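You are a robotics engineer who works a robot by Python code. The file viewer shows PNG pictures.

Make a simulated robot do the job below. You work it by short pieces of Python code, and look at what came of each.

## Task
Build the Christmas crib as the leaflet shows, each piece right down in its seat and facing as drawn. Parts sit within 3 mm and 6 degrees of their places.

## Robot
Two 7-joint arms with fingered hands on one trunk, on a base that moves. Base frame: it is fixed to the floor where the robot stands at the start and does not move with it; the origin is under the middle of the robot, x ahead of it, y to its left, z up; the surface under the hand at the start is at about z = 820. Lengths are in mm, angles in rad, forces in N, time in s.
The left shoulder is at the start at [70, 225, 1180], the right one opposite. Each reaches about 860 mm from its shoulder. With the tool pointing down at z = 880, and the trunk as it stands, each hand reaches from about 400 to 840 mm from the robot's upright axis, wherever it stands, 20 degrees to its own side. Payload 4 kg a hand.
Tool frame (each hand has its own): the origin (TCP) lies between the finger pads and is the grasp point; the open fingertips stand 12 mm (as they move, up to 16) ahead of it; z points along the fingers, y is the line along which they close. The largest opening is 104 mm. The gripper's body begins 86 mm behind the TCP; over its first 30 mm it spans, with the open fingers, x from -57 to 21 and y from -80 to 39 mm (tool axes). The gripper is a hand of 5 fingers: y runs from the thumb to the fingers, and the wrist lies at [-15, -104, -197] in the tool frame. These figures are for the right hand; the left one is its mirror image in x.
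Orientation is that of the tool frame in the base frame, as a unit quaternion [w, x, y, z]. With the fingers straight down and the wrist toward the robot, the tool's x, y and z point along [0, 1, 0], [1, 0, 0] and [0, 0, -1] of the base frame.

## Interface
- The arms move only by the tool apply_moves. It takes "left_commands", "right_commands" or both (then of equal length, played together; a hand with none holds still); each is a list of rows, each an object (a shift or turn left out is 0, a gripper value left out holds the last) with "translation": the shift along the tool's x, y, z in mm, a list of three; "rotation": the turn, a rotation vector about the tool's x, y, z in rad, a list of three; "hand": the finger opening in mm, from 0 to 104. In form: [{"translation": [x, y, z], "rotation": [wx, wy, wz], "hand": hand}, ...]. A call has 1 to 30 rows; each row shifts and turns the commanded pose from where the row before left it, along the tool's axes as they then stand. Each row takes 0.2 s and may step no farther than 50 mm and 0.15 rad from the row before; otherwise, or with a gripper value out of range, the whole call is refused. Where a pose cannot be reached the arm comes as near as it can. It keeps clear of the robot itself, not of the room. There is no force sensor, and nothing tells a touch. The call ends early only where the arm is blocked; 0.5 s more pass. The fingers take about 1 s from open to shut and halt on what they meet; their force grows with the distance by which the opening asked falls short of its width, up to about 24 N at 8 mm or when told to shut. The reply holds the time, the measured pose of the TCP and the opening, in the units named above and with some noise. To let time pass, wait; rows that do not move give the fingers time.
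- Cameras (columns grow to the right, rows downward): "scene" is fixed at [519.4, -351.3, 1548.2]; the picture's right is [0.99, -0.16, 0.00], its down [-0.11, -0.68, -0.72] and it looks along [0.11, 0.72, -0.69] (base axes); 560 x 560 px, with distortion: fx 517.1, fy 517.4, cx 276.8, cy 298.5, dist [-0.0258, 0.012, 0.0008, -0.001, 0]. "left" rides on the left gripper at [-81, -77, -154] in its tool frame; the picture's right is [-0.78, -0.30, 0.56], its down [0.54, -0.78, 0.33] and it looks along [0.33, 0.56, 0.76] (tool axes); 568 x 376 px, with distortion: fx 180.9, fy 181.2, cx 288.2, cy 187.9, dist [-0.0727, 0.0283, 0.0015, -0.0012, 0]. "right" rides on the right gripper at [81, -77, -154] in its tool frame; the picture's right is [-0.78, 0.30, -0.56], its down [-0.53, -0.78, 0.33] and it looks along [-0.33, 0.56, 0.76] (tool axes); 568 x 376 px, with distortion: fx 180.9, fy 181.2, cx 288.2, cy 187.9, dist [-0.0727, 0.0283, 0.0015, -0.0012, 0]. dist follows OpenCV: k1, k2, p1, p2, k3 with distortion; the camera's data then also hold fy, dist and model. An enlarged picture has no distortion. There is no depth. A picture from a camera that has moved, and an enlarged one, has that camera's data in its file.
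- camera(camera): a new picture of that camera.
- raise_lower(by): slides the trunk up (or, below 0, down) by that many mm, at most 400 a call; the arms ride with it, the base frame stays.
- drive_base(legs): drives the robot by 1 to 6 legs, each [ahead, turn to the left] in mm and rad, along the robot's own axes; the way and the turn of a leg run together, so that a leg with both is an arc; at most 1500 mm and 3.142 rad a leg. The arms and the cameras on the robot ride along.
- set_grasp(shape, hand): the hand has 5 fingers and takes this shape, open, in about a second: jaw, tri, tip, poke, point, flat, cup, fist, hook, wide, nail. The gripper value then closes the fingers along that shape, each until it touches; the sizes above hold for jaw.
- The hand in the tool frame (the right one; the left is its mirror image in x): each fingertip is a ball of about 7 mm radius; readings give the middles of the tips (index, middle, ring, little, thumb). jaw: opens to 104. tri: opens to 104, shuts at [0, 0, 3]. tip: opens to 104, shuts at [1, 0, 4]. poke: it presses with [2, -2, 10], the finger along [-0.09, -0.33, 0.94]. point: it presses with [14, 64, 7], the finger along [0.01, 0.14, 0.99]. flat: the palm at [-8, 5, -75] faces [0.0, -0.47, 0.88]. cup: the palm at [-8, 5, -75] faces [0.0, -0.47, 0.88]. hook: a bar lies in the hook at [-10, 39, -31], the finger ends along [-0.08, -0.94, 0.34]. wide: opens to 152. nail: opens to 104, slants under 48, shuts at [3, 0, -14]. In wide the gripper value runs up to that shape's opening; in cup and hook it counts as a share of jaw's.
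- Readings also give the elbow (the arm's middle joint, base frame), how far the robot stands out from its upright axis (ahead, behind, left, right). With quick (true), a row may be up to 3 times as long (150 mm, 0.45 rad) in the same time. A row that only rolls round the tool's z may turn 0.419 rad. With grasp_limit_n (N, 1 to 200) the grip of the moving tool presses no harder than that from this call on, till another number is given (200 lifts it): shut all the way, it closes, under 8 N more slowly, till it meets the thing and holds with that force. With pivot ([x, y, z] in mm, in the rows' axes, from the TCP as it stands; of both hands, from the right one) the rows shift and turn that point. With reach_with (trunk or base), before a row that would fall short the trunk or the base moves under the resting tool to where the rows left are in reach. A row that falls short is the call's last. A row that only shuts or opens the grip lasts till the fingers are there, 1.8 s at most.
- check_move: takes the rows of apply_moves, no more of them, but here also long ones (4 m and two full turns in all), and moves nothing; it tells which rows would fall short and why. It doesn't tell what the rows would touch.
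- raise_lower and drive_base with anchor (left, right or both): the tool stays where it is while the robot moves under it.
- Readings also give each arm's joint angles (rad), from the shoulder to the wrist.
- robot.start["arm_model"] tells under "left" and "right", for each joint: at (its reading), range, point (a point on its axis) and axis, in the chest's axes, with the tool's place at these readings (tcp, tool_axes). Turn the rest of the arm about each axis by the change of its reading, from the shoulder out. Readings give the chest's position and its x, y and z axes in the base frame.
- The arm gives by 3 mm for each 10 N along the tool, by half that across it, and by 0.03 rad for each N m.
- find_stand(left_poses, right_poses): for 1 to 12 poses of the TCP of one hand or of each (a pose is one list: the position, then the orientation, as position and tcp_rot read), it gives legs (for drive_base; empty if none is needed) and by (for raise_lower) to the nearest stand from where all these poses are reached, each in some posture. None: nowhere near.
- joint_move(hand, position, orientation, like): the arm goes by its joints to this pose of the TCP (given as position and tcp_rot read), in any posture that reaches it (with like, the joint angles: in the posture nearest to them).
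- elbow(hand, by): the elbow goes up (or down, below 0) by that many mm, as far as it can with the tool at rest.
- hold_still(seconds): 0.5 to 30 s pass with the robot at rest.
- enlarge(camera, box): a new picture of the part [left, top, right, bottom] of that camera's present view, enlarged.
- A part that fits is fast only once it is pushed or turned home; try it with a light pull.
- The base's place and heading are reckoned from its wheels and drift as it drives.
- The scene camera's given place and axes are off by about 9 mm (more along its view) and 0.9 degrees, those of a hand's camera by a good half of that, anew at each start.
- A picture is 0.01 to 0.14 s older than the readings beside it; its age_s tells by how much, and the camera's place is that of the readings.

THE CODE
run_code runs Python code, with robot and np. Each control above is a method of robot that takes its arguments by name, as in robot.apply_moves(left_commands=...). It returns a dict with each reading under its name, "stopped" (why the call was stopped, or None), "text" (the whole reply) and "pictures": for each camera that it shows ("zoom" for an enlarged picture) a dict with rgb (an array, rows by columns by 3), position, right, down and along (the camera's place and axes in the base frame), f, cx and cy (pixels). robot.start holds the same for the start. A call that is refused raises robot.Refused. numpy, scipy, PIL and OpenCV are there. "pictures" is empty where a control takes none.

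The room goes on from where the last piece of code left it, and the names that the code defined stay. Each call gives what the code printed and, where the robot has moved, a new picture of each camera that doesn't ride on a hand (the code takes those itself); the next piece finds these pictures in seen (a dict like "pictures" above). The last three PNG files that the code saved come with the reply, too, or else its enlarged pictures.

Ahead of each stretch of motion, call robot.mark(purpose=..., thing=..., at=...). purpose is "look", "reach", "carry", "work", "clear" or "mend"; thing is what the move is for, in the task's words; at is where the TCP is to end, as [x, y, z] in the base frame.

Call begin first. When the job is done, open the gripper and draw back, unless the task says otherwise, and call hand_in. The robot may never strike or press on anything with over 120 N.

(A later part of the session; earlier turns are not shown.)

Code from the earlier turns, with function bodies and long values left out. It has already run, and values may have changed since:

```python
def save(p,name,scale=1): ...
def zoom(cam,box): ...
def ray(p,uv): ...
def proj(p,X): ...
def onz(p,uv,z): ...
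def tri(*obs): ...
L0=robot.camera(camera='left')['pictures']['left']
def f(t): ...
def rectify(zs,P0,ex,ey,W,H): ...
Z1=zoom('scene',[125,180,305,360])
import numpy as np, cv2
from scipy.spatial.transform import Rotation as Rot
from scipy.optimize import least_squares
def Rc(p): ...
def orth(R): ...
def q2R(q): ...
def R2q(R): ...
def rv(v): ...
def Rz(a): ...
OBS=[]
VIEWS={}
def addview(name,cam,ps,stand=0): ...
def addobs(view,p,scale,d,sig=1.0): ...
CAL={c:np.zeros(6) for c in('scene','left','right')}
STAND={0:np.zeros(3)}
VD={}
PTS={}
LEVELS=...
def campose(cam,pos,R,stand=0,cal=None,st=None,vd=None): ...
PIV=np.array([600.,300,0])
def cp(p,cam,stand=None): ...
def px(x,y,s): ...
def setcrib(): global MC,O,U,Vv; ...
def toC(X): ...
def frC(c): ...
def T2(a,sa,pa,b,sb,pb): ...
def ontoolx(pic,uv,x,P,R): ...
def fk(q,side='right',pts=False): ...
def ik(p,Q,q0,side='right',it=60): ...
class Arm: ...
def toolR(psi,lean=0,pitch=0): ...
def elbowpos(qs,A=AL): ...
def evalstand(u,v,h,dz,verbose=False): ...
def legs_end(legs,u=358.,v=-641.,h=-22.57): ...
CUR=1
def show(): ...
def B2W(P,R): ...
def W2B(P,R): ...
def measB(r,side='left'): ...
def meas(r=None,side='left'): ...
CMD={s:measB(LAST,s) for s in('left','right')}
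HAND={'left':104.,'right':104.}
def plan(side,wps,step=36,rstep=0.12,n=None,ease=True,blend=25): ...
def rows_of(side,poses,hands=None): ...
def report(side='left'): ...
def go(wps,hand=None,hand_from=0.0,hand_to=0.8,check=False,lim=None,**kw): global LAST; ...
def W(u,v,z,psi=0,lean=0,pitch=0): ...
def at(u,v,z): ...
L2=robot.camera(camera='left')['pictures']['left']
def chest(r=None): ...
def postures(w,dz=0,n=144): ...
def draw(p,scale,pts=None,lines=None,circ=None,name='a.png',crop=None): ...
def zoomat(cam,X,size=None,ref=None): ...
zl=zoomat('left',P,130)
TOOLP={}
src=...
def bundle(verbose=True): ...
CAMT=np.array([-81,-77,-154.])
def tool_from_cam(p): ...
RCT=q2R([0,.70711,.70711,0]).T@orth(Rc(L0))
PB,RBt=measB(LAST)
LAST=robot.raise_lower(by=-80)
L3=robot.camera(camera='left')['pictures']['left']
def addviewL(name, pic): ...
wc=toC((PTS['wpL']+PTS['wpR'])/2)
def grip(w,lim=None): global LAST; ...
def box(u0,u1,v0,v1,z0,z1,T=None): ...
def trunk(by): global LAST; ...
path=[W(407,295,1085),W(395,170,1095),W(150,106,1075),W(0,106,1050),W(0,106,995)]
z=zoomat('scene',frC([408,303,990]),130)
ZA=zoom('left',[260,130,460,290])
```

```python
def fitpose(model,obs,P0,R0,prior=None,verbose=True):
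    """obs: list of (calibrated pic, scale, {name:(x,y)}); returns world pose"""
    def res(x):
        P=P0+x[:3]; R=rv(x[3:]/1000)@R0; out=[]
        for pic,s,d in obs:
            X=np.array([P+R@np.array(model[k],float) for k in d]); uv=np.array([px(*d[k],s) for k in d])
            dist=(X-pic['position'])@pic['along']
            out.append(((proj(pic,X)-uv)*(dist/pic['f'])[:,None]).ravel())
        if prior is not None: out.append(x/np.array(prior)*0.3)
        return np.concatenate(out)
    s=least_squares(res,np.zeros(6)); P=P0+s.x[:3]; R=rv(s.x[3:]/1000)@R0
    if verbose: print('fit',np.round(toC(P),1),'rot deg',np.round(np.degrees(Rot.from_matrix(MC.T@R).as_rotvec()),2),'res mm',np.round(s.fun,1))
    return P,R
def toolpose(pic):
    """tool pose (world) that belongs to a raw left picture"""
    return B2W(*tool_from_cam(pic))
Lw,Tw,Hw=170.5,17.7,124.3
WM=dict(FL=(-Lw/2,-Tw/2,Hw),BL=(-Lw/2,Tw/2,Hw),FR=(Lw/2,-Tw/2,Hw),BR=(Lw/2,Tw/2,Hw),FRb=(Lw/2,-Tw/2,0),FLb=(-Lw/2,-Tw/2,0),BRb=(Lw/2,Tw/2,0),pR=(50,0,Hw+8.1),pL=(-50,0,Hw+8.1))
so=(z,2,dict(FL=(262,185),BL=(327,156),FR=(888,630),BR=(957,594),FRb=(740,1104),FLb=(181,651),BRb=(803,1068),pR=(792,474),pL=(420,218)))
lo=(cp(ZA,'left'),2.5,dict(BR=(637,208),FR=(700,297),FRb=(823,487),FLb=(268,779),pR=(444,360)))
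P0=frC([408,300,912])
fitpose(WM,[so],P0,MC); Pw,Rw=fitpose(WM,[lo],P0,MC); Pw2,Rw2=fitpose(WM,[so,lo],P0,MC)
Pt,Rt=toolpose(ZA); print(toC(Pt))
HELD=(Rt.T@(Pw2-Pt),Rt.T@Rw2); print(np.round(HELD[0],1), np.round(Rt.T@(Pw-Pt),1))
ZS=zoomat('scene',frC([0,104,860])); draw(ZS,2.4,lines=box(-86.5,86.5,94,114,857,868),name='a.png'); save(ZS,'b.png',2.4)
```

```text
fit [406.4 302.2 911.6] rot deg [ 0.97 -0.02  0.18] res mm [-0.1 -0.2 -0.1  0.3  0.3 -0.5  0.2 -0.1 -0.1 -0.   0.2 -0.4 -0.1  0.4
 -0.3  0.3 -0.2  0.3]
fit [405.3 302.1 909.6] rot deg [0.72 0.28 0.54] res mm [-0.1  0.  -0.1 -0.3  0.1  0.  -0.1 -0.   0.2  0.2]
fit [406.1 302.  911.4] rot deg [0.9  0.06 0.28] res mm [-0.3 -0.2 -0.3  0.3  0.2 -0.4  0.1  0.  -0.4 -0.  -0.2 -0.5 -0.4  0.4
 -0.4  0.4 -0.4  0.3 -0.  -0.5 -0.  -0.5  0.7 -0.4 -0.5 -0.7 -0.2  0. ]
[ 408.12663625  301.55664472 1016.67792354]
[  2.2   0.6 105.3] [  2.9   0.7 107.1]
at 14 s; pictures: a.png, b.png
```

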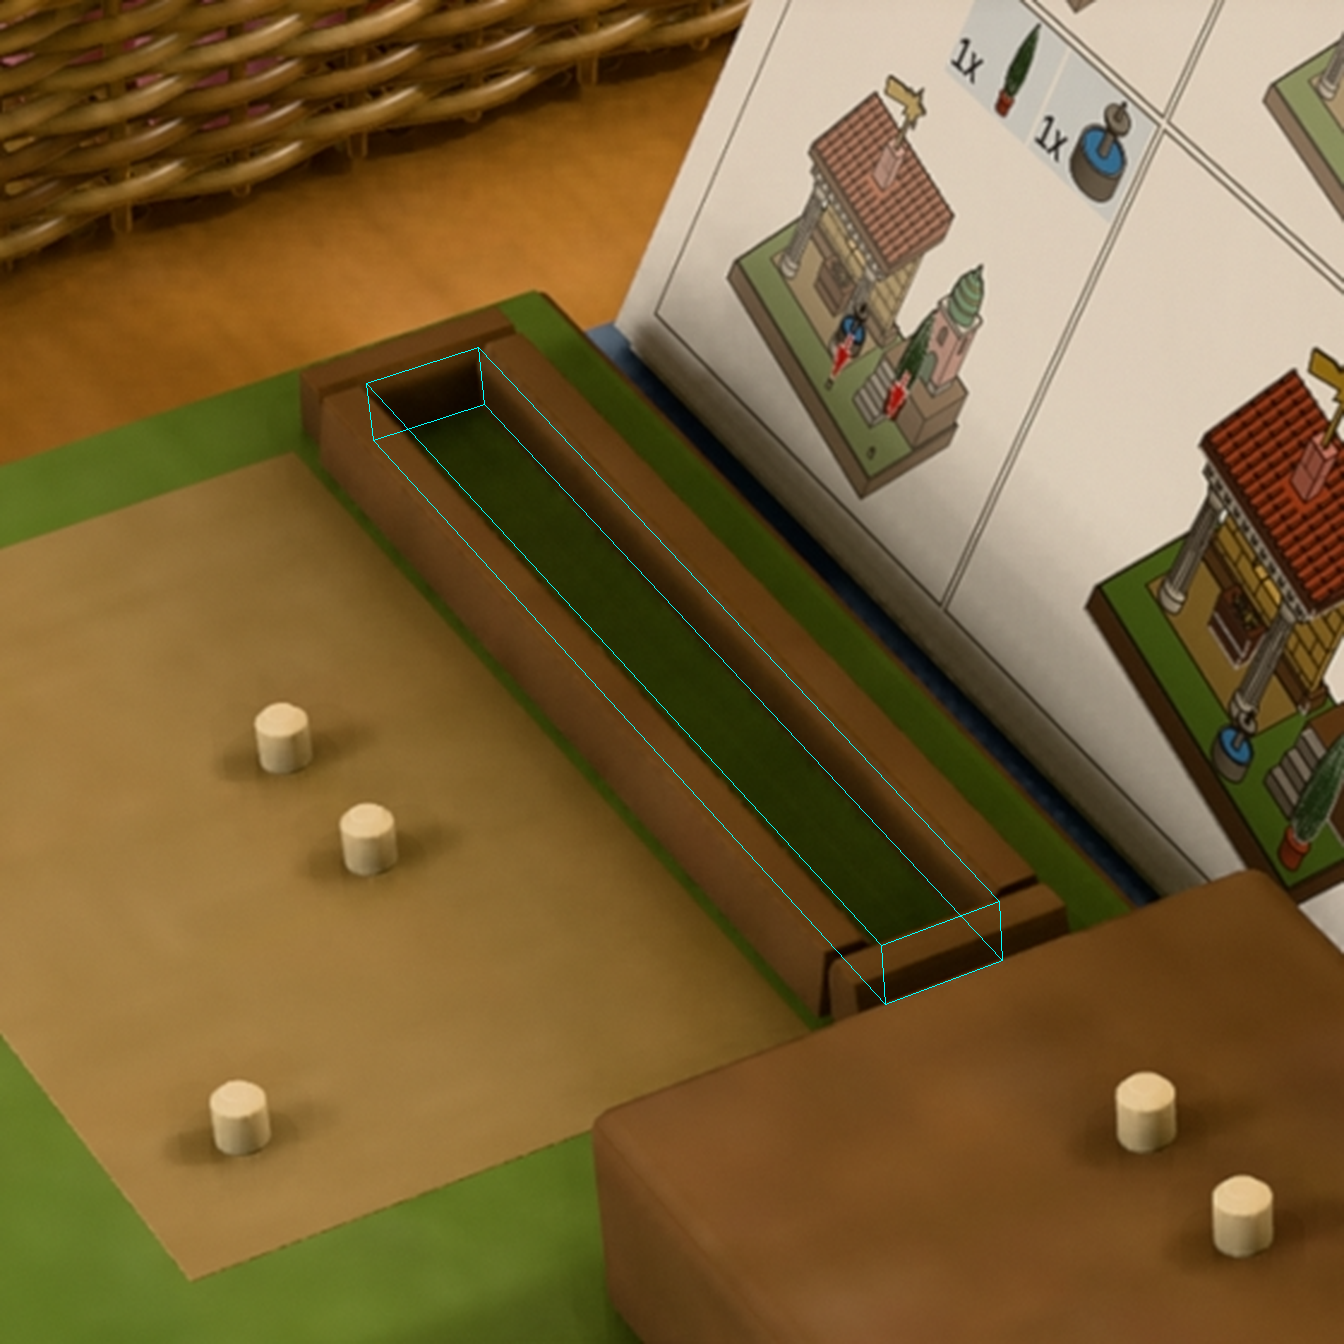

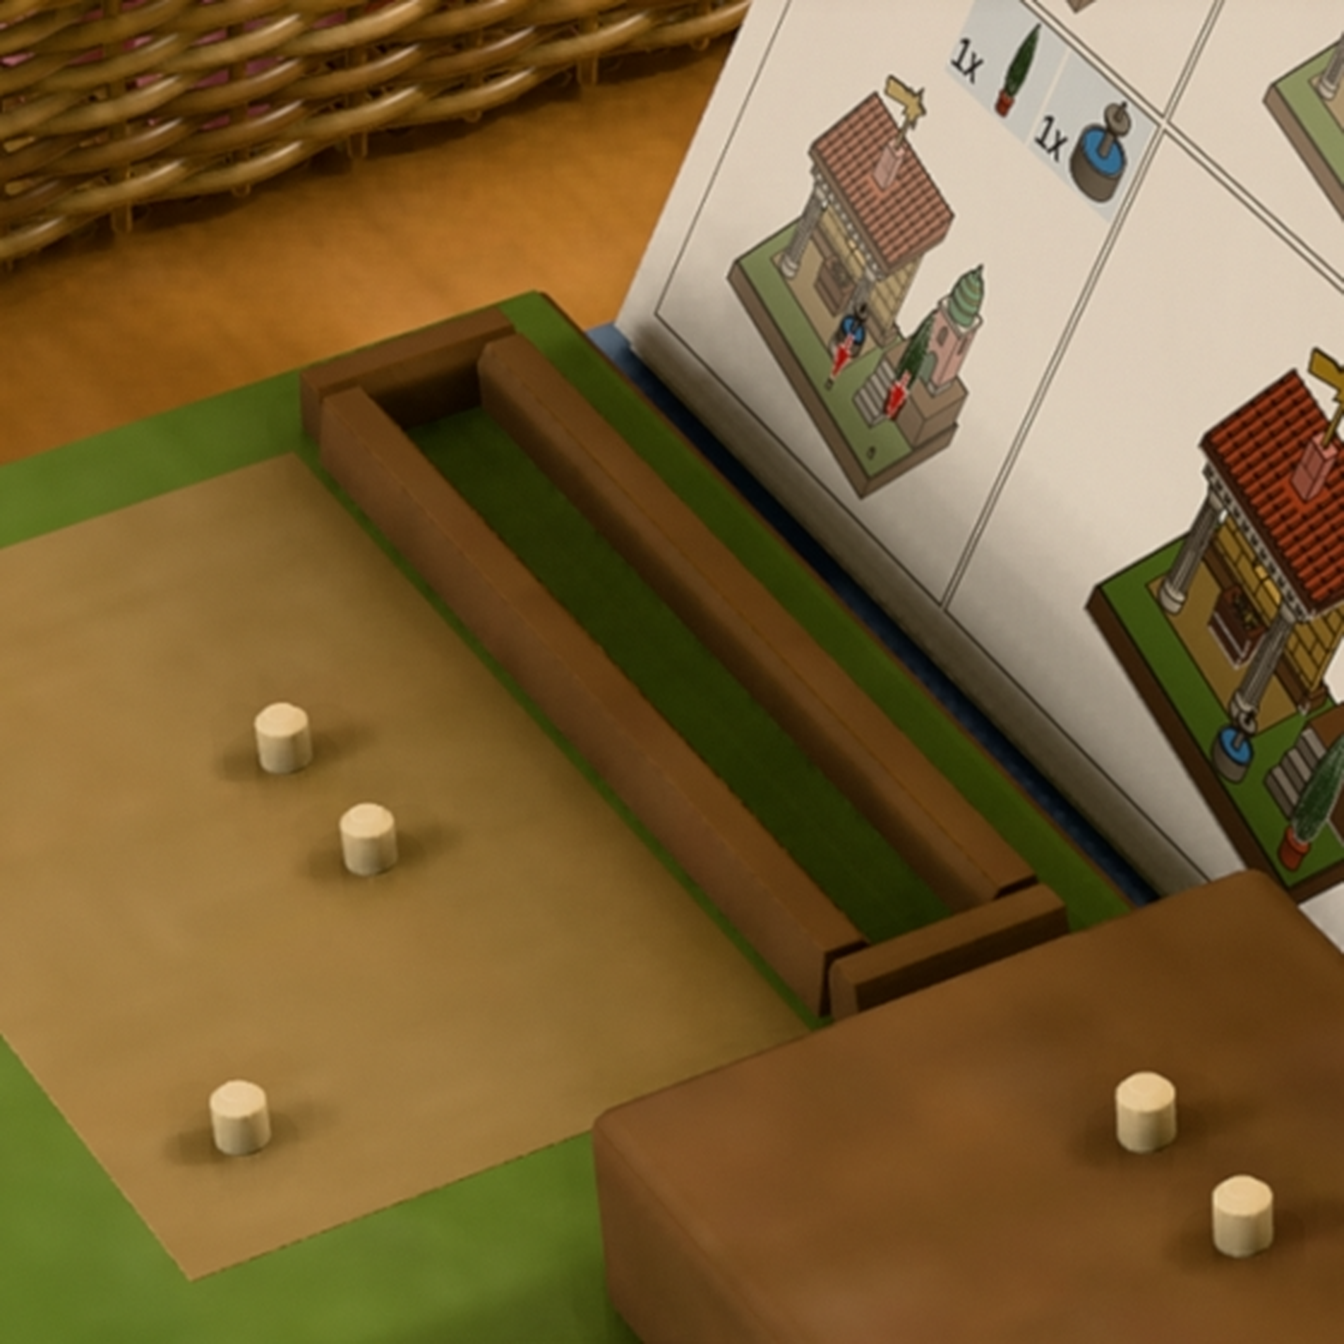

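```python
for zz in (868,870):
    print([np.round(toC(onz(ZS,px(*q,2.4),zz)),1).tolist() for q in [(323,397),(357,388),(826,953),(863,940),(487,343),(520,333),(996,888),(1033,875)]])
print([np.round(toC(onz(ZS,px(*q,2.4),856.6)),1).tolist() for q in [(481,407),(822,1016),(321,466),(192,1280),(295,453)]])
addobs('S',ZS['raw'],2.4,dict(pManL=(281,716),pManR=(367,816),pColR=(238,1094),pToL=(1146,1086),pToR=(1242,1190),sandFR=(192,1280)))
def forpart(u,v,z,psi=0,Rp=None):
    """tool pose that puts the held part's frame at (u,v,z) with yaw psi"""
    Rp=MC@Rz(np.radians(psi)) if Rp is None else Rp; R=Rp@HELD[1].T; return frC([u,v,z])-R@HELD[0],R
hov=forpart(0,103.5,885); print(toC(hov[0]))
path=[W(407,295,1085),W(395,170,1095),(frC([150,106,1075]),hov[1]),(hov[0]+[0,0,55],hov[1]),hov]
print(go(path,check=True,step=34)[:60])
go(path,step=34)
ZA=zoom('left',[260,130,460,290]); save(ZA,'a.png',2.5)
z=zoomat('scene',frC([0,104,930]),110); save(z,'b.png',2.4)
ZB=zoom('left',[300,240,500,376]); save(ZB,'c.png',2.5)
```

```text
[[-86.8, 86.4, 868.0], [-86.3, 92.1, 868.0], [83.7, 86.3, 868.0], [83.9, 92.4, 868.0], [-86.8, 115.8, 868.0], [-86.6, 121.6, 868.0], [83.3, 115.2, 868.0], [83.5, 121.4, 868.0]]
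[[-84.0, 85.2, 870.0], [-83.4, 91.0, 870.0], [86.0, 85.2, 870.0], [86.2, 91.3, 870.0], [-84.0, 114.6, 870.0], [-83.7, 120.4, 870.0], [85.7, 114.0, 870.0], [85.8, 120.2, 870.0]]
[[-86.6, 113.4, 856.6], [83.5, 85.0, 856.6], [-85.1, 83.9, 856.6], [89.1, -19.7, 856.6], [-90.7, 81.9, 856.6]]
[  1.92729037 104.6672728  990.26728586]
every row is in reach
left fingertips at the last pose, as n
left TCP [  2.6 105.  989.1] err [ 0.7  0.3 -1.2] rot err(mrad) [-4.  3.  1.] w 11.4 q [ 0.68  2.09 -1.44  1.71  1.77 -0.27  0.27] elbow [ -22. -245. 1376.] chest z 1260.9 stop None
at 19 s; pictures: scene, a.png, b.png, c.png
```

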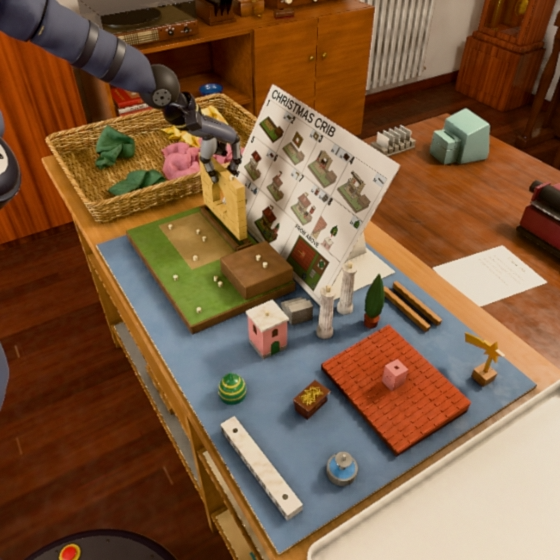

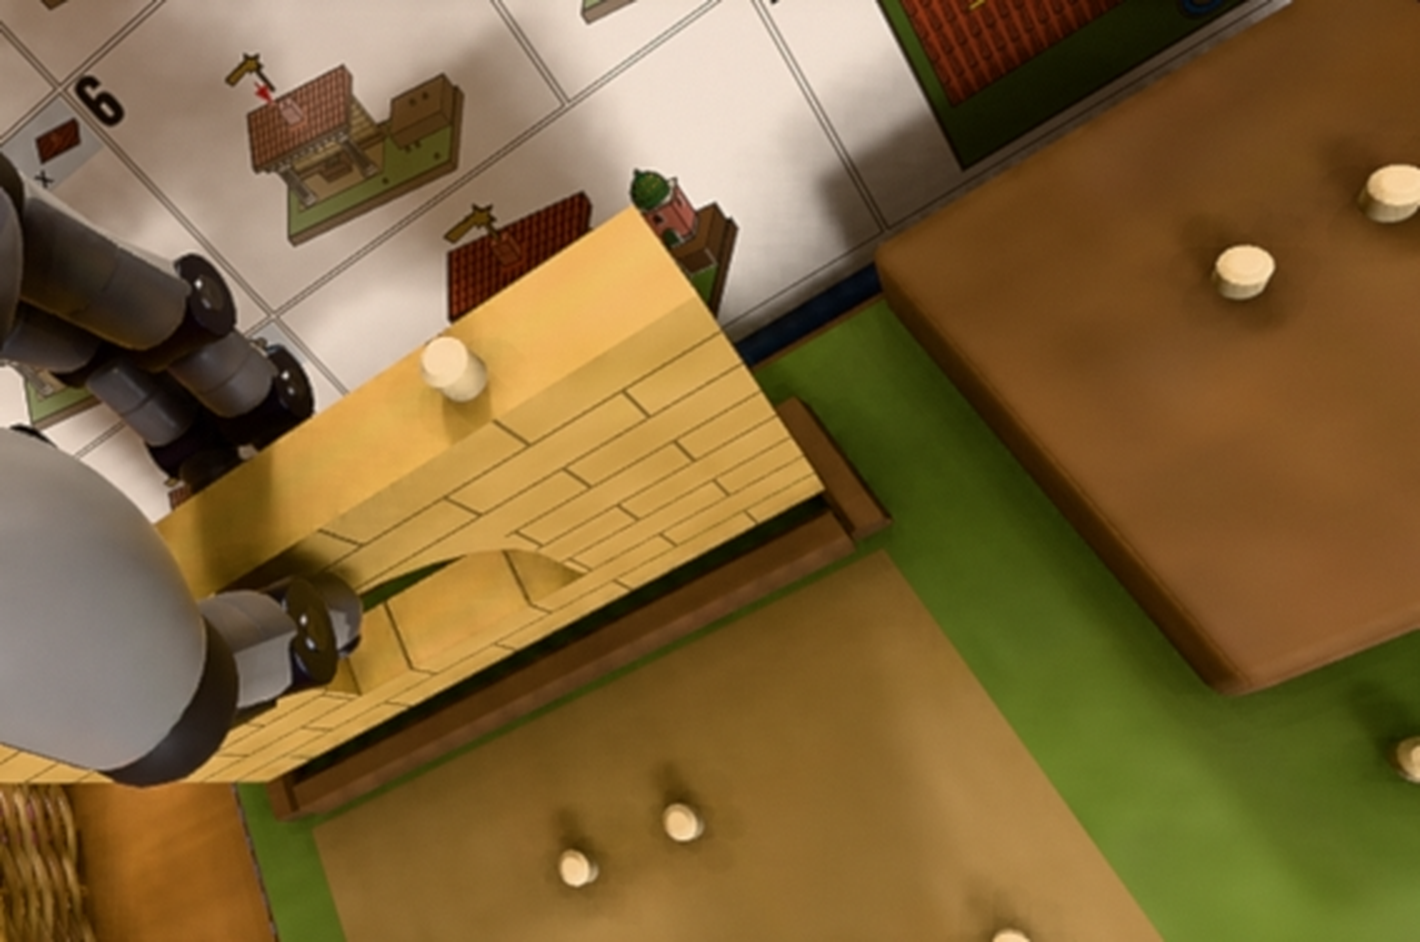

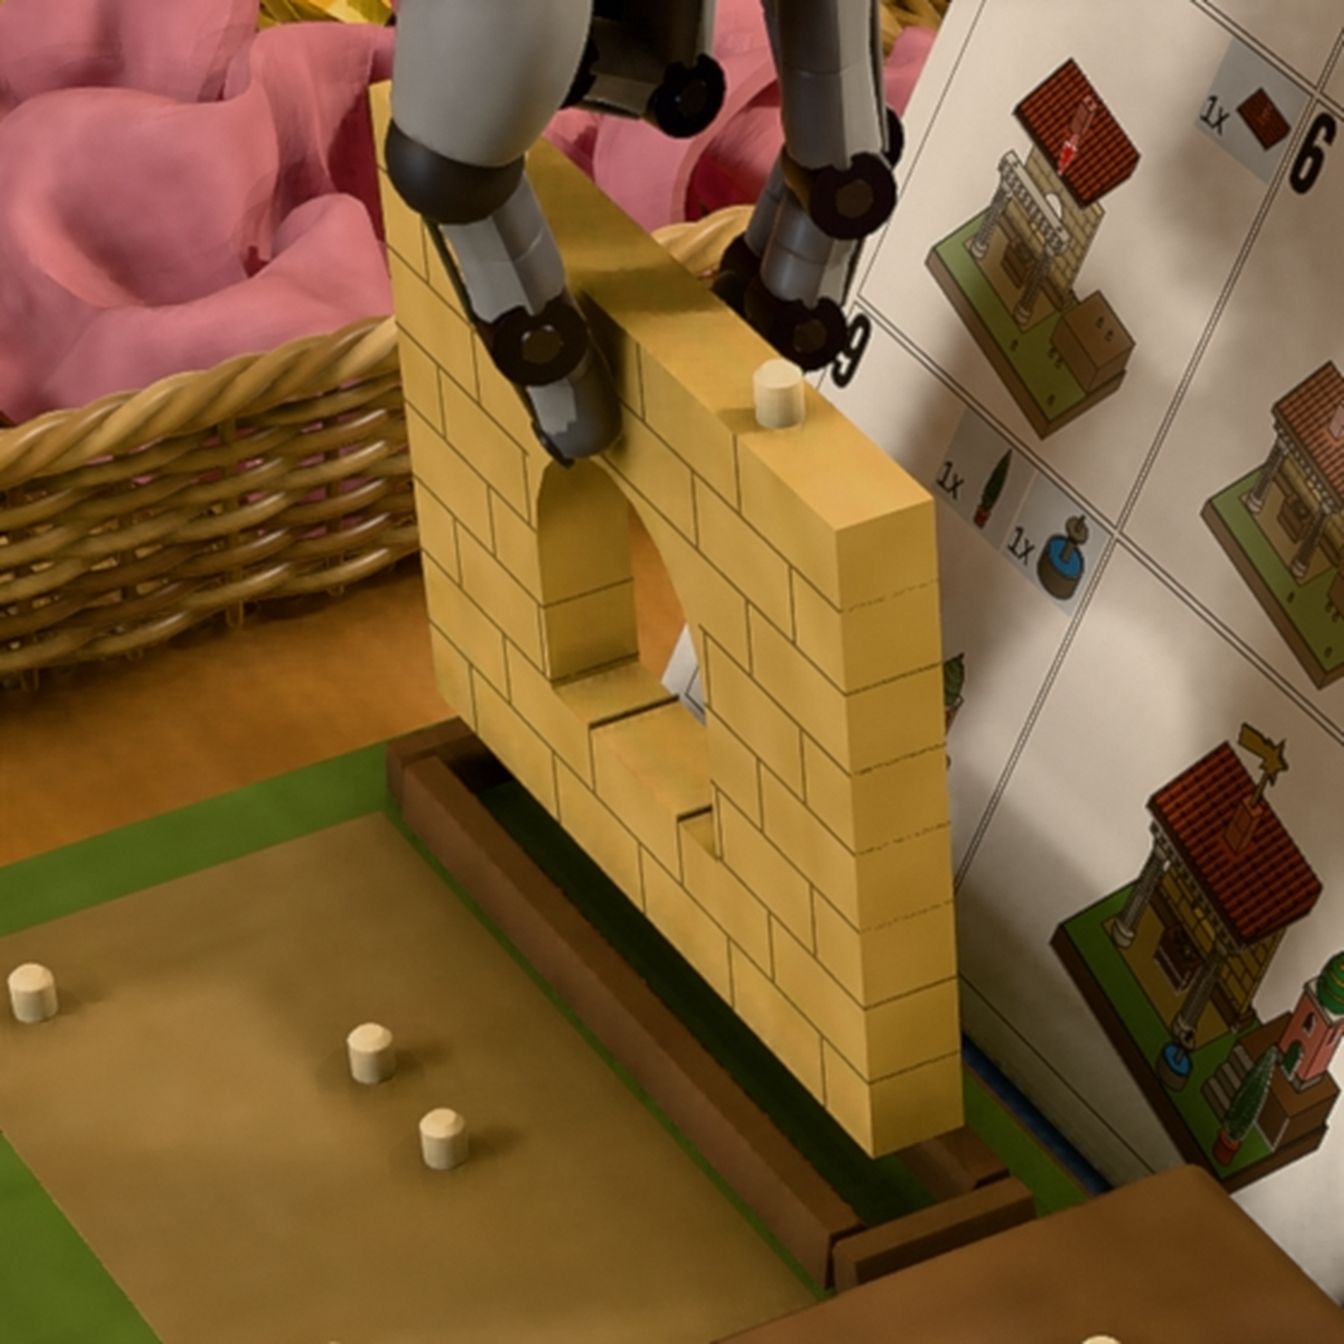

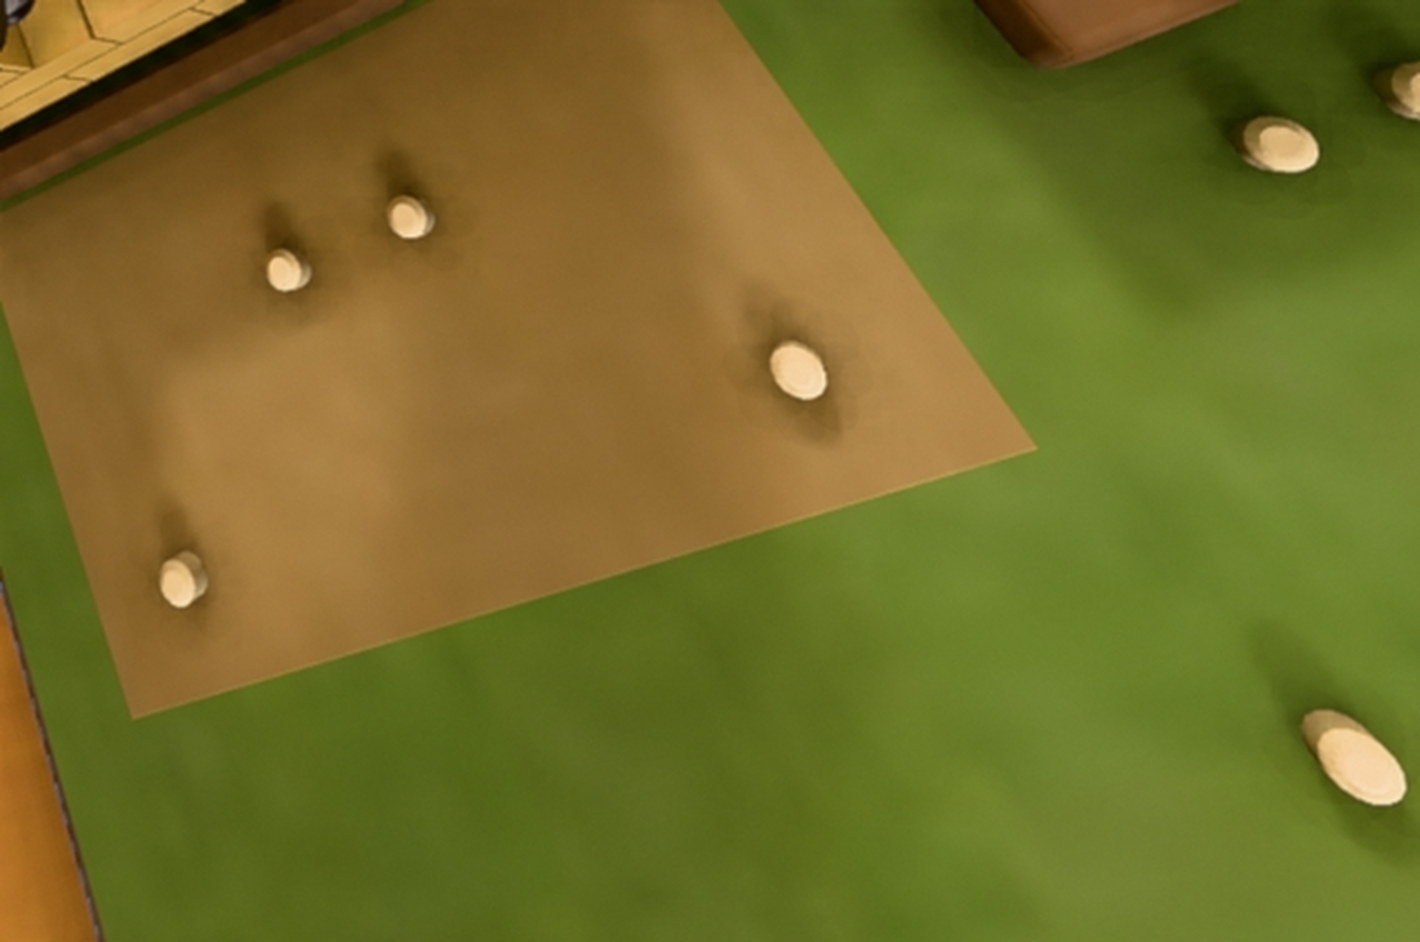

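```python
def cpv(p,view):
    p=p.get('raw',p); V=VIEWS[view]; P,Q=campose(V['cam'],V['pos'],V['R'],V['stand'],vd=VD.get(view))
    q=dict(p); q['position']=P; q['right']=Q[:,0]; q['down']=Q[:,1]; q['along']=Q[:,2]; q['raw']=p; return q
def toolv(view):
    V=VIEWS[view]; d=VD.get(view,np.zeros(6)); Rt=rv(d[3:]/1000)@V['R']@RCT.T; return B2W(V['pos']+d[:3]-Rt@CAMT,Rt)
addviewL('L4',ZA)
addobs('L4',ZA,2.5,dict(pManL=(574,868),pManR=(680,822),pToL=(1246,264),pToR=(1396,186)))
addobs('L4',ZB,2.5,dict(pManL=(283,270),pManR=(406,216),pColL=(177,581),pColR=(799,370),pStL=(1287,145),pFou=(1365,767),sandFR=(1037,448),sandFL=(133,718)))
addobs('S',z['raw'],2.4,dict(pColL=(30,975),pManL=(369,1034),pManR=(443,1120))); addobs('S',Z1,2,dict(sandFL=(208,285)))
LEVELS.append(['sandFL','sandFR'])
sol=bundle(); setcrib(); show(); print()
so=(cpv(z,'S'),2.4,dict(FL=(369,85),FR=(836,528),BR=(932,496),FRb=(874,1158),BRb=(963,1125),FLb=(438,695),pR=(778,373)))
lo=(cpv(ZA,'L4'),2.5,dict(BR=(635,207),FR=(698,296),FRb=(824,489),FLb=(270,781),pR=(443,359)))
P0=frC([0,103,885]); fitpose(WM,[so],P0,MC); fitpose(WM,[lo],P0,MC); Pw,Rw=fitpose(WM,[so,lo],P0,MC)
ZS2=cpv(ZS,'S')
for zz in (869,870):
    print([np.round(toC(onz(ZS2,px(*q,2.4),zz)),1).tolist() for q in [(323,397),(357,388),(826,953),(863,940),(487,343),(520,333),(996,888),(1033,875)]])
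print(T2(cpv(ZS,'S'),2.4,(863,940),cpv(ZA,'L4'),2.5,(831,509)),T2(cpv(ZS,'S'),2.4,(826,953),cpv(ZA,'L4'),2.5,(848,533)),T2(cpv(ZS,'S'),2.4,(357,388),cpv(ZA,'L4'),2.5,(296,787)))
```

```text
S 64 rms 0.51 [] 0
L0 45 rms 0.42 [] [-0.   0.1 -0.1 -0.1  0.5  0.2]
R0 21 rms 0.51 [] [ 0.  -0.2 -0.1 -0.7  0.3 -0.2]
L1 45 rms 0.43 [] [ 0.1 -0.2  0.7 -0.2 -0.4  0.4]
R1 18 rms 0.43 [] [-0.   0.2  0.   0.7 -0.5  0.3]
L2 12 rms 0.38 [] [ 0.1  0.4  0.1  1.  -0.9 -0.4]
L3 5 rms 0.31 [] [-0.3 -0.4 -0.3 -0.3  0.8  0.1]
L4 12 rms 0.24 [] [ 0.1 -0.1 -0.1 -0.  -0.4 -0.1]
scene [-3.4 -6.2 10.5 -4.7 -5.3  0.8]
left [-0.3 -1.3 -3.5  2.3 -5.2 -3.5]
right [-3.3  1.9  3.1  0.7 -0.8 -0.9]
{0: array([0., 0., 0.]), 1: array([ 2. , -3.8, -4.3])}
b1 [ 439.5 -110.8  848.9]; b2 [ 441.3 -136.9  848.9]; b3 [ 616.9 -124.3  848.9]; b4 [614.9 -98.6 848.9]; bhL [ 463.3 -122.2  848.9]; bhR [ 593.1 -113.1  848.9]; ch1 [510.6 155.  891.7]; ch2 [510.8 129.1 891.7]; ch3 [536.3 129.  891.7]; ch4 [536.2 155.3 891.7]; chH [523.5 142.1 891.7]; colA [358.2 121.7 949.9]; colB [328.3 191.4 949.9]; cyp [385.  210.4 956.2]; dome [388.3 -87.4 887.5]; fou [597.9 -17.7 879.8]; i2 [ 419.3  334.  1055.3]; m1 [455.5  31.5 860.8]; m2 [468.7 -20.1 860.8]; m2t [ 402.4  333.9 1054.9]; m3 [500.7 -11.9 860.8]; m4 [487.7  39.4 860.8]; matBR [647.4 361.  832.1]; pColL [-64.9  -0.  865. ]; pColR [ 64.9  -0.  865. ]; pFou [ 99.9 -59.9 865. ]; pManL [-15.1  44.8 865. ]; pManR [ 14.8  44.9 865. ]; pStL [144.8   7.2 865. ]; pStR [164.7   7.3 865. ]; pToL [171.4  91.  900.3]; pToR [197.1  91.  900.2]; pTree [207.2 -59.7 865. ]; sandFL [-90.3 -20.2 856.7]; sandFR [ 89.3 -20.1 856.7]; st1 [292.4  83.3 867.4]; st2 [300.5 126.3 867.4]; st3 [317.3 123.  867.4]; st4 [309.6  80.7 867.4]; tow1 [301.9  44.1 911.3]; tow2 [301.9  -9.6 911.3]; tow3 [355.3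  -9.2 911.3]; tow4 [355.3  43.8 911.3]; towP [328.4  17.4 919.4]; wBL [323.5 311.5 956.6]; wBR [493.4 311.1 956.5]; wFL [323.  294.1 956.5]; wFR [493.6 293.5 956.6]; wFRb [492.8 293.2 832.1]; wpL [358.4 301.9 964.6]; wpR [458.5 302.2 964.6]; 
fit [  3.4 101.9 884.3] rot deg [-0.46 -0.17  0.11] res mm [ 0.1  0.4 -0.   0.   0.2  0.2 -0.   0.1  0.1  0.1 -0.1 -0.3 -0.2 -0.5]
fit [8.000e-01 1.033e+02 8.809e+02] rot deg [-0.77  0.28  0.35] res mm [-0.   0.1 -0.2 -0.3  0.1 -0.  -0.1 -0.   0.2  0.2]
fit [  1.4 102.8 883. ] rot deg [-0.44 -0.05  0.2 ] res mm [ 0.1  0.5  0.1  0.2  0.3  0.4 -0.  -0.1  0.1 -0.  -0.1 -0.5 -0.1 -0.2
 -0.1 -0.  -0.1 -0.1  0.8 -0.3 -0.4  0.  -0.4  0.6]
[[-84.7, 85.9, 869.0], [-84.1, 91.6, 869.0], [85.6, 85.6, 869.0], [85.8, 91.7, 869.0], [-84.6, 115.2, 869.0], [-84.3, 121.1, 869.0], [85.3, 114.4, 869.0], [85.4, 120.6, 869.0]]
[[-83.3, 85.3, 870.0], [-82.7, 91.1, 870.0], [86.8, 85.0, 870.0], [86.9, 91.1, 870.0], [-83.2, 114.6, 870.0], [-82.9, 120.5, 870.0], [86.4, 113.8, 870.0], [86.6, 120.0, 870.0]]
(array([ 84.5,  92.7, 867.9]), [0.41, 0.41]) (array([ 84.6,  86.2, 868.2]), [0.15, 0.15]) (array([-84.2,  91.8, 868.9]), [0.12, 0.12])
at 19 s; pictures: none, as the robot has not moved
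```

```python
def setheld(Pp,Rp):
    """part pose relative to the commanded tool pose"""
    global HELD
    Pc,Rc_=B2W(*CMD['left']); HELD=(Rc_.T@(Pp-Pc),Rc_.T@Rp)
setheld(Pw,Rw)
go([forpart(0.1,103.3,877),forpart(0.1,103.3,864.5)],step=6,blend=3)
z=zoomat('scene',frC([0,104,930]),110); save(z,'b.png',2.4)
def drawmodel(pic,scale,model,P,R,name,lines=None):
    return draw(pic,scale,pts=[P+R@np.array(v,float) for v in model.values()],lines=lines,name=name)
drawmodel(z,2.4,WM,frC([0.1,103.3,864.5]),MC,'b.png');
```

```text
left TCP [  1.6 104.7 971.1] err [ 0.3 -0.2 -0.6] rot err(mrad) [-3. -5. -3.] w 11.4 q [ 0.69  2.06 -1.48  1.69  1.76 -0.22  0.26] elbow [ -24. -237. 1369.] chest z 1261.0 stop None
at 20 s; pictures: scene, b.png
```

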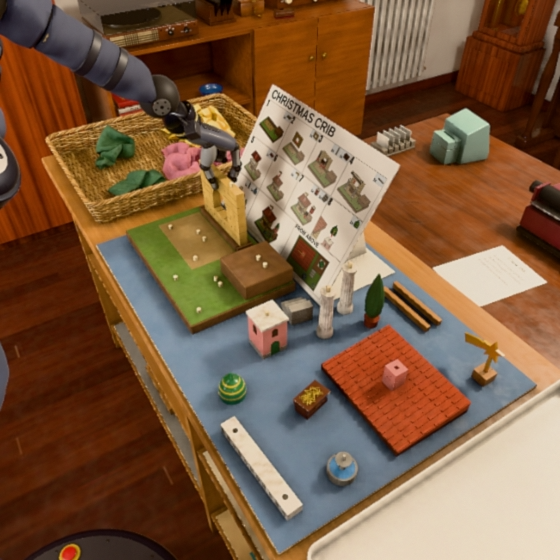

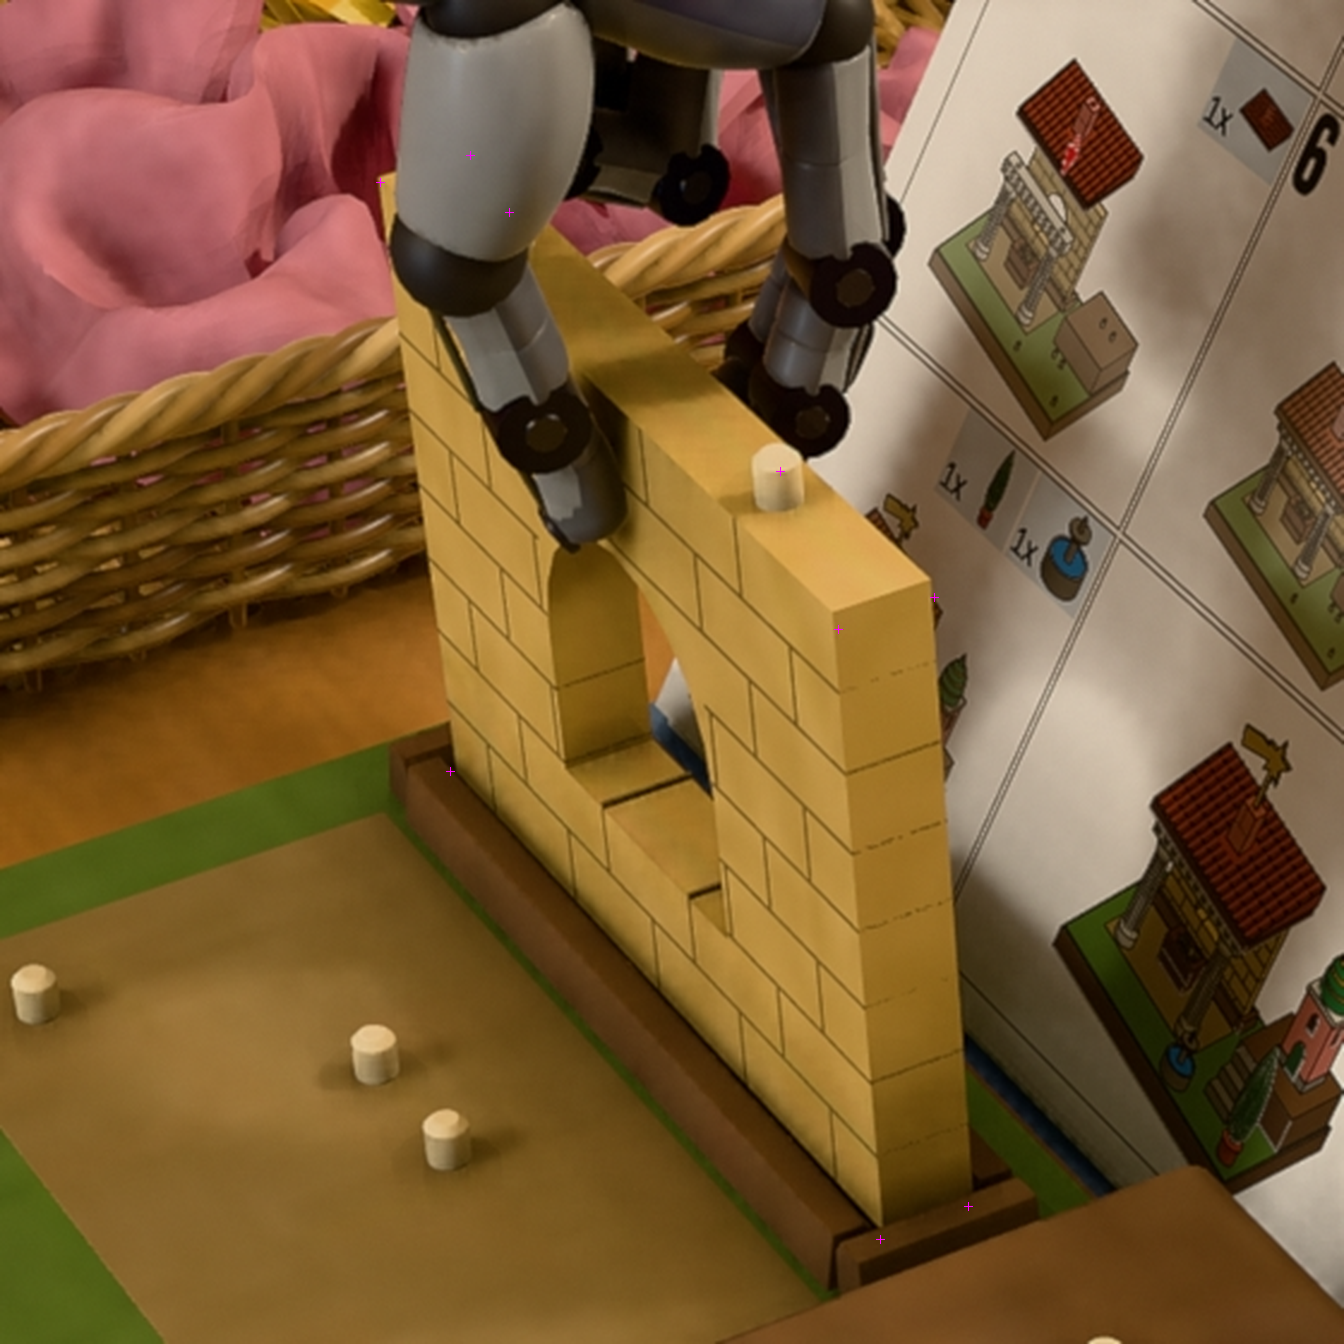

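```python
ZA=zoom('left',[260,130,460,290]); save(ZA,'a.png',2.5)
ZB=zoomat('left',frC([85,98,868])); save(ZB,'b.png',2.5)
ZC=zoomat('left',frC([-85,98,868])); save(ZC,'c.png',2.5)
```

```text
at 20 s; pictures: a.png, b.png, c.png
```

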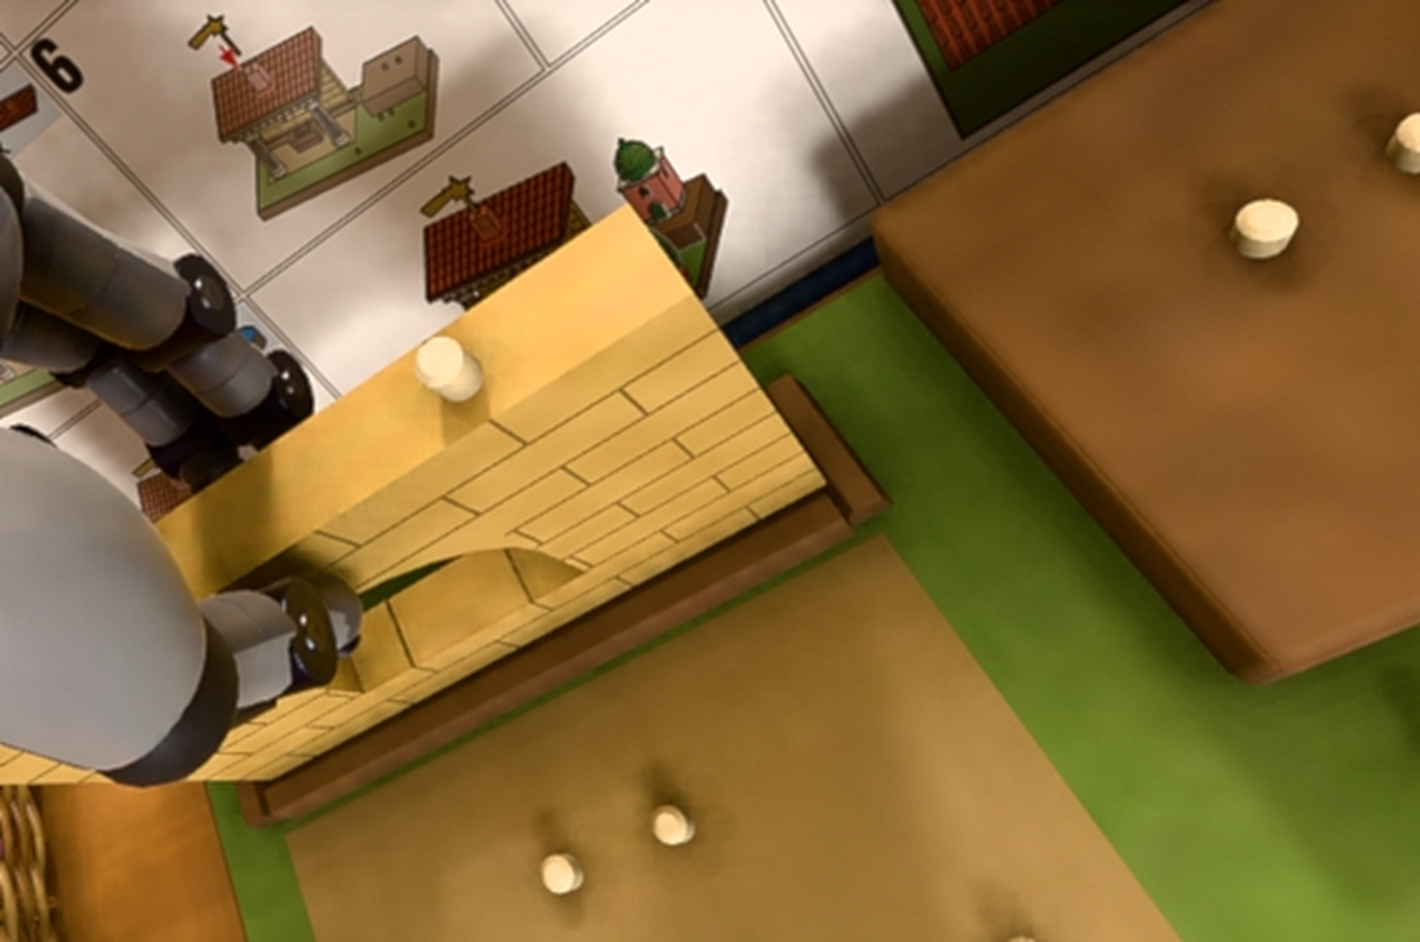

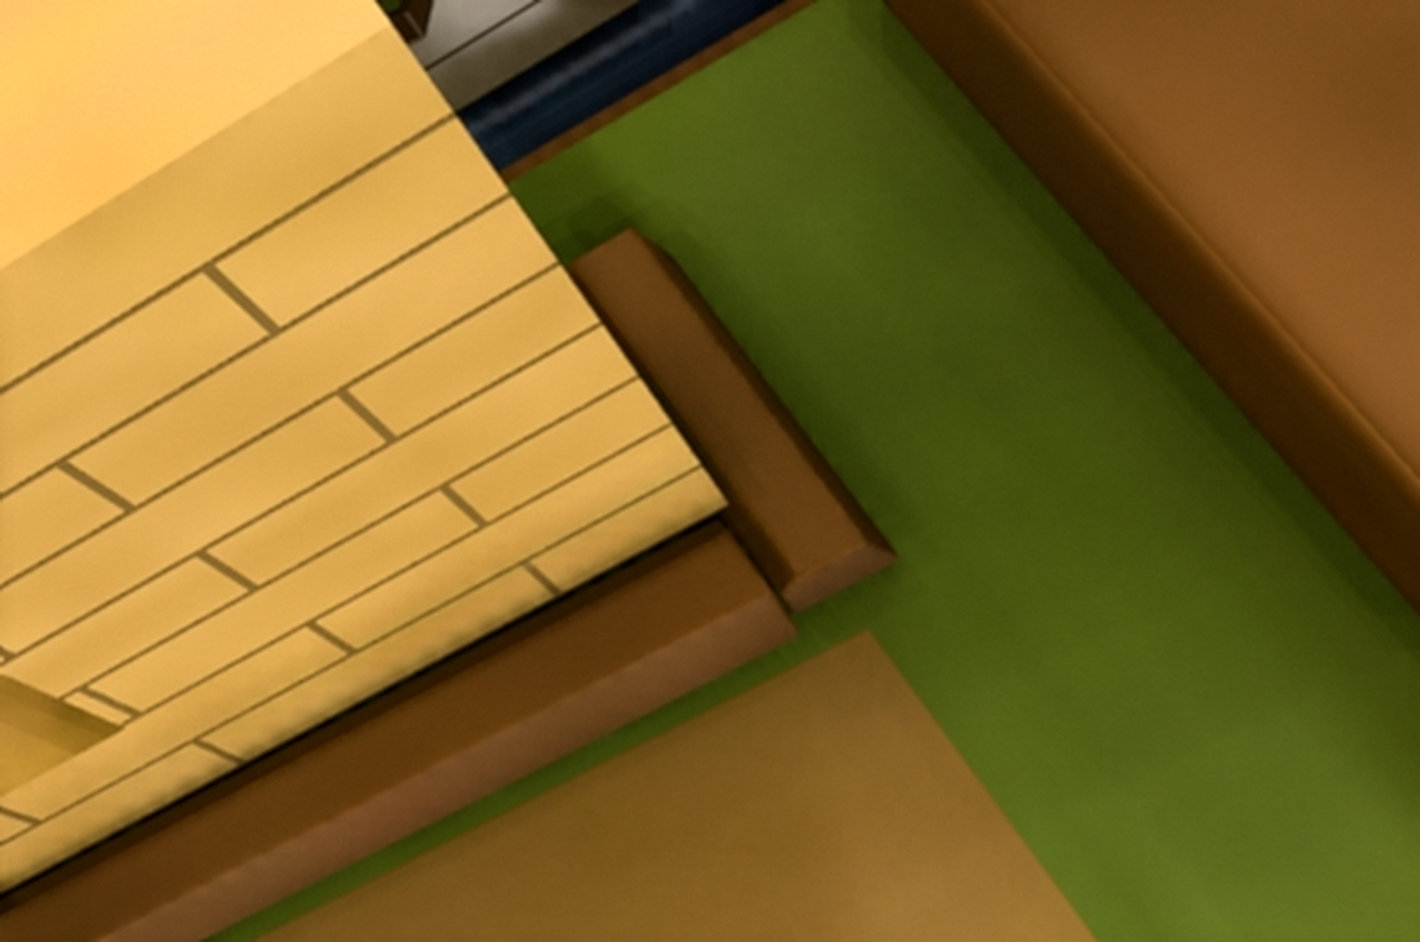

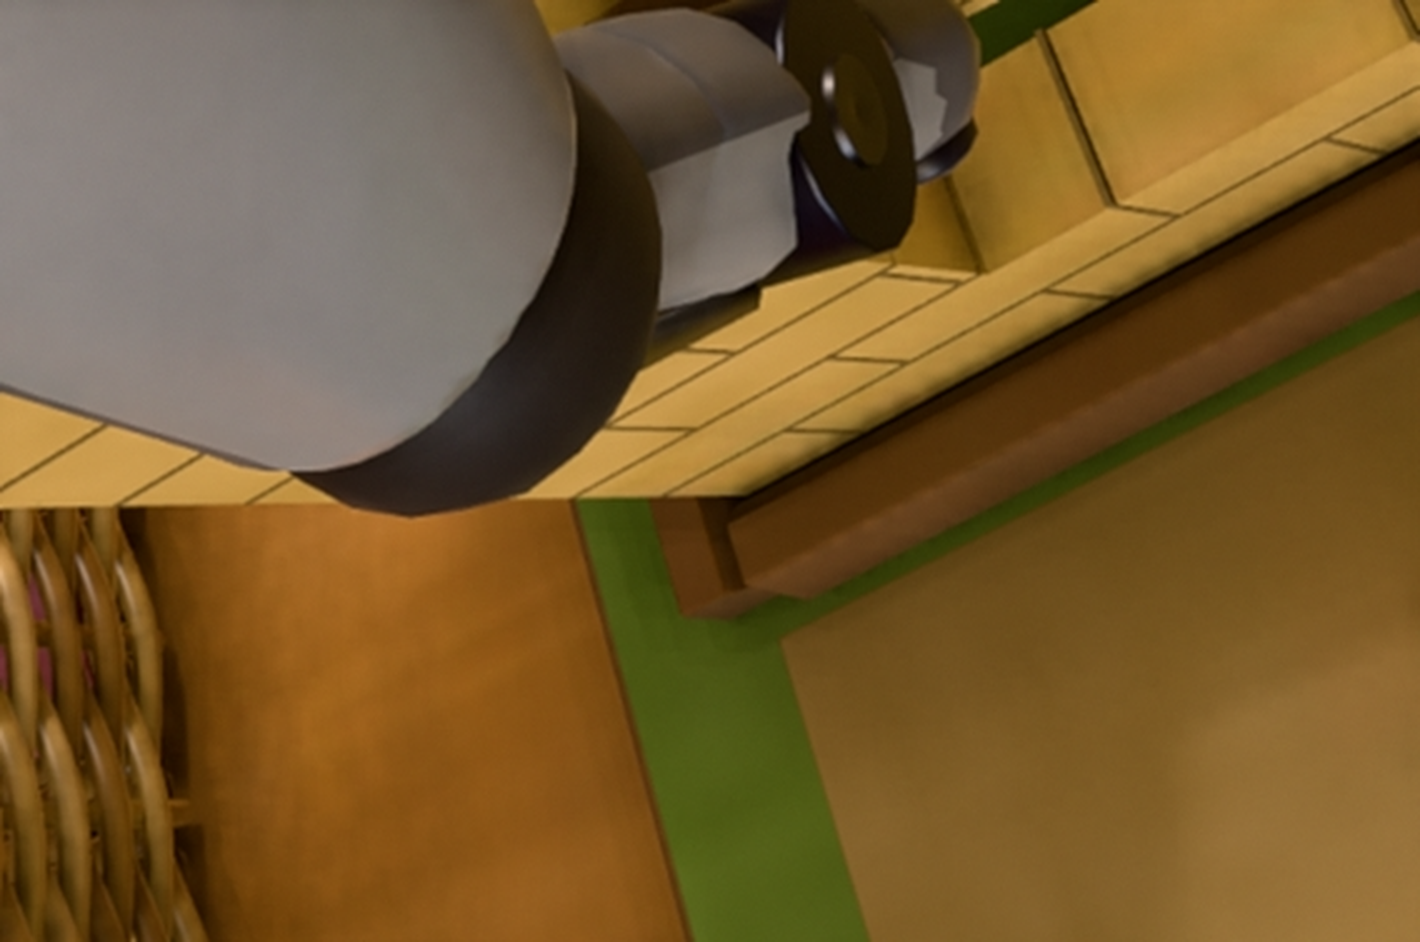

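```python
addviewL('L5',ZA)
addobs('L5',ZA,2.5,dict(pManL=(559,874),pManR=(671,825),pToL=(1268,218)))
addobs('L5',ZB['raw'],2.5,dict(sandBR=(868,629),rlFRi=(719,519),rlFRo=(766,587)))
addobs('L5',ZC['raw'],2.5,dict(sandBL=(781,637),rlFLi=(728,523)))
addobs('L4',zoom.__globals__['ZA'] if False else ZA,2.5,{})
addobs('S',ZS['raw'],2.4,dict(sandBL=(295,453),rlFRi=(863,940),rlFRo=(826,953),rlFLi=(357,388)))
LEVELS[-1]+=['sandBL','sandBR']; LEVELS.append(['rlFRi','rlFRo','rlFLi'])
sol=bundle(); setcrib()
for k in('sandBL','rlFRi','rlFRo','rlFLi','sandFL','sandFR'): print(k,np.round(toC(PTS[k]),1))
print(np.round(toC(onz(cpv(ZB,'L5'),px(868,629,2.5),856.7)),1))
so=(cpv(z,'S'),2.4,dict(FL=(380,177),FR=(835,612),BR=(930,580),pR=(777,457)))
lo=(cpv(ZA,'L5'),2.5,dict(BR=(628,202),FR=(693,293),pR=(438,358)))
lo2=(cpv(ZB,'L5'),2.5,dict(FRb=(727,506),FR=(396,26)))
lo3=(cpv(ZC,'L5'),2.5,dict(FLb=(745,494)))
Pw,Rw=fitpose(WM,[so,lo,lo2,lo3],frC([0,103,866]),MC)
for k in('FRb','FLb','BRb'): print(k,np.round(toC(Pw+Rw@WM[k]),1))
# end rail: its inner top edge
for q in [(793,577),(584,266),(864,543),(632,229)]: print(np.round(toC(onz(cpv(ZB,'L5'),px(*q,2.5),868.6)),1))
for q in [(700,500),(726,590),(668,500)]: print(np.round(toC(onz(cpv(ZC,'L5'),px(*q,2.5),868.6)),1))
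```

```text
S 68 rms 0.53 [] 0
L0 45 rms 0.42 [] [-0.   0.1 -0.1 -0.1  0.4  0.3]
R0 21 rms 0.51 [] [ 0.  -0.2 -0.1 -0.7  0.4 -0.2]
L1 45 rms 0.43 [] [ 0.1 -0.2  0.7 -0.3 -0.4  0.8]
R1 18 rms 0.43 [] [-0.   0.2  0.   0.7 -0.5  0.4]
L2 12 rms 0.38 [] [ 0.1  0.4  0.1  1.  -0.8 -0.2]
L3 5 rms 0.31 [] [-0.3 -0.4 -0.3 -0.4  0.8  0.1]
L4 12 rms 0.25 [] [ 0.  -0.2 -0.1 -0.4 -0.2  0.2]
L5 7 rms 0.42 [] [ 0.1  0.2 -0.1  0.4 -0.2 -0.9]
scene [-3.2 -6.4 10.7 -4.9 -5.6  0.8]
left [-0.4 -1.3 -3.2  2.2 -4.8 -3.7]
right [-3.3  1.7  3.2  0.8 -0.8 -1.2]
{0: array([0., 0., 0.]), 1: array([ 2. , -3.7, -4.6])}
sandBL [-90.1  81.6 856.8]
rlFRi [ 83.9  93.3 867.6]
rlFRo [ 83.9  86.3 867.6]
rlFLi [-85.7  92.3 867.7]
sandFL [-90.2 -20.2 856.8]
sandFR [ 89.2 -20.  856.8]
[ 89.1  81.4 856.7]
fit [5.000e-01 1.036e+02 8.658e+02] rot deg [ 0.06 -0.74 -0.25] res mm [-0.   0.1 -0.3  0.3 -0.1  0.3 -0.2  0.1  0.2  0.  -0.1 -0.4 -0.4  0.3
  0.4 -0.2 -0.4 -0.5 -0.4  0. ]
FRb [ 85.7  94.4 866.9]
FLb [-84.8  95.1 864.7]
BRb [ 85.7 112.1 866.9]
[ 86.2  85.8 868.6]
[ 87.4 120.2 868.6]
[ 92.7  85.6 868.6]
[ 92.9 121.  868.6]
[-87.7  95.7 868.6]
[-87.7  86.  868.6]
[-91.8  97.3 868.6]
at 20 s; pictures: none, as the robot has not moved
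```

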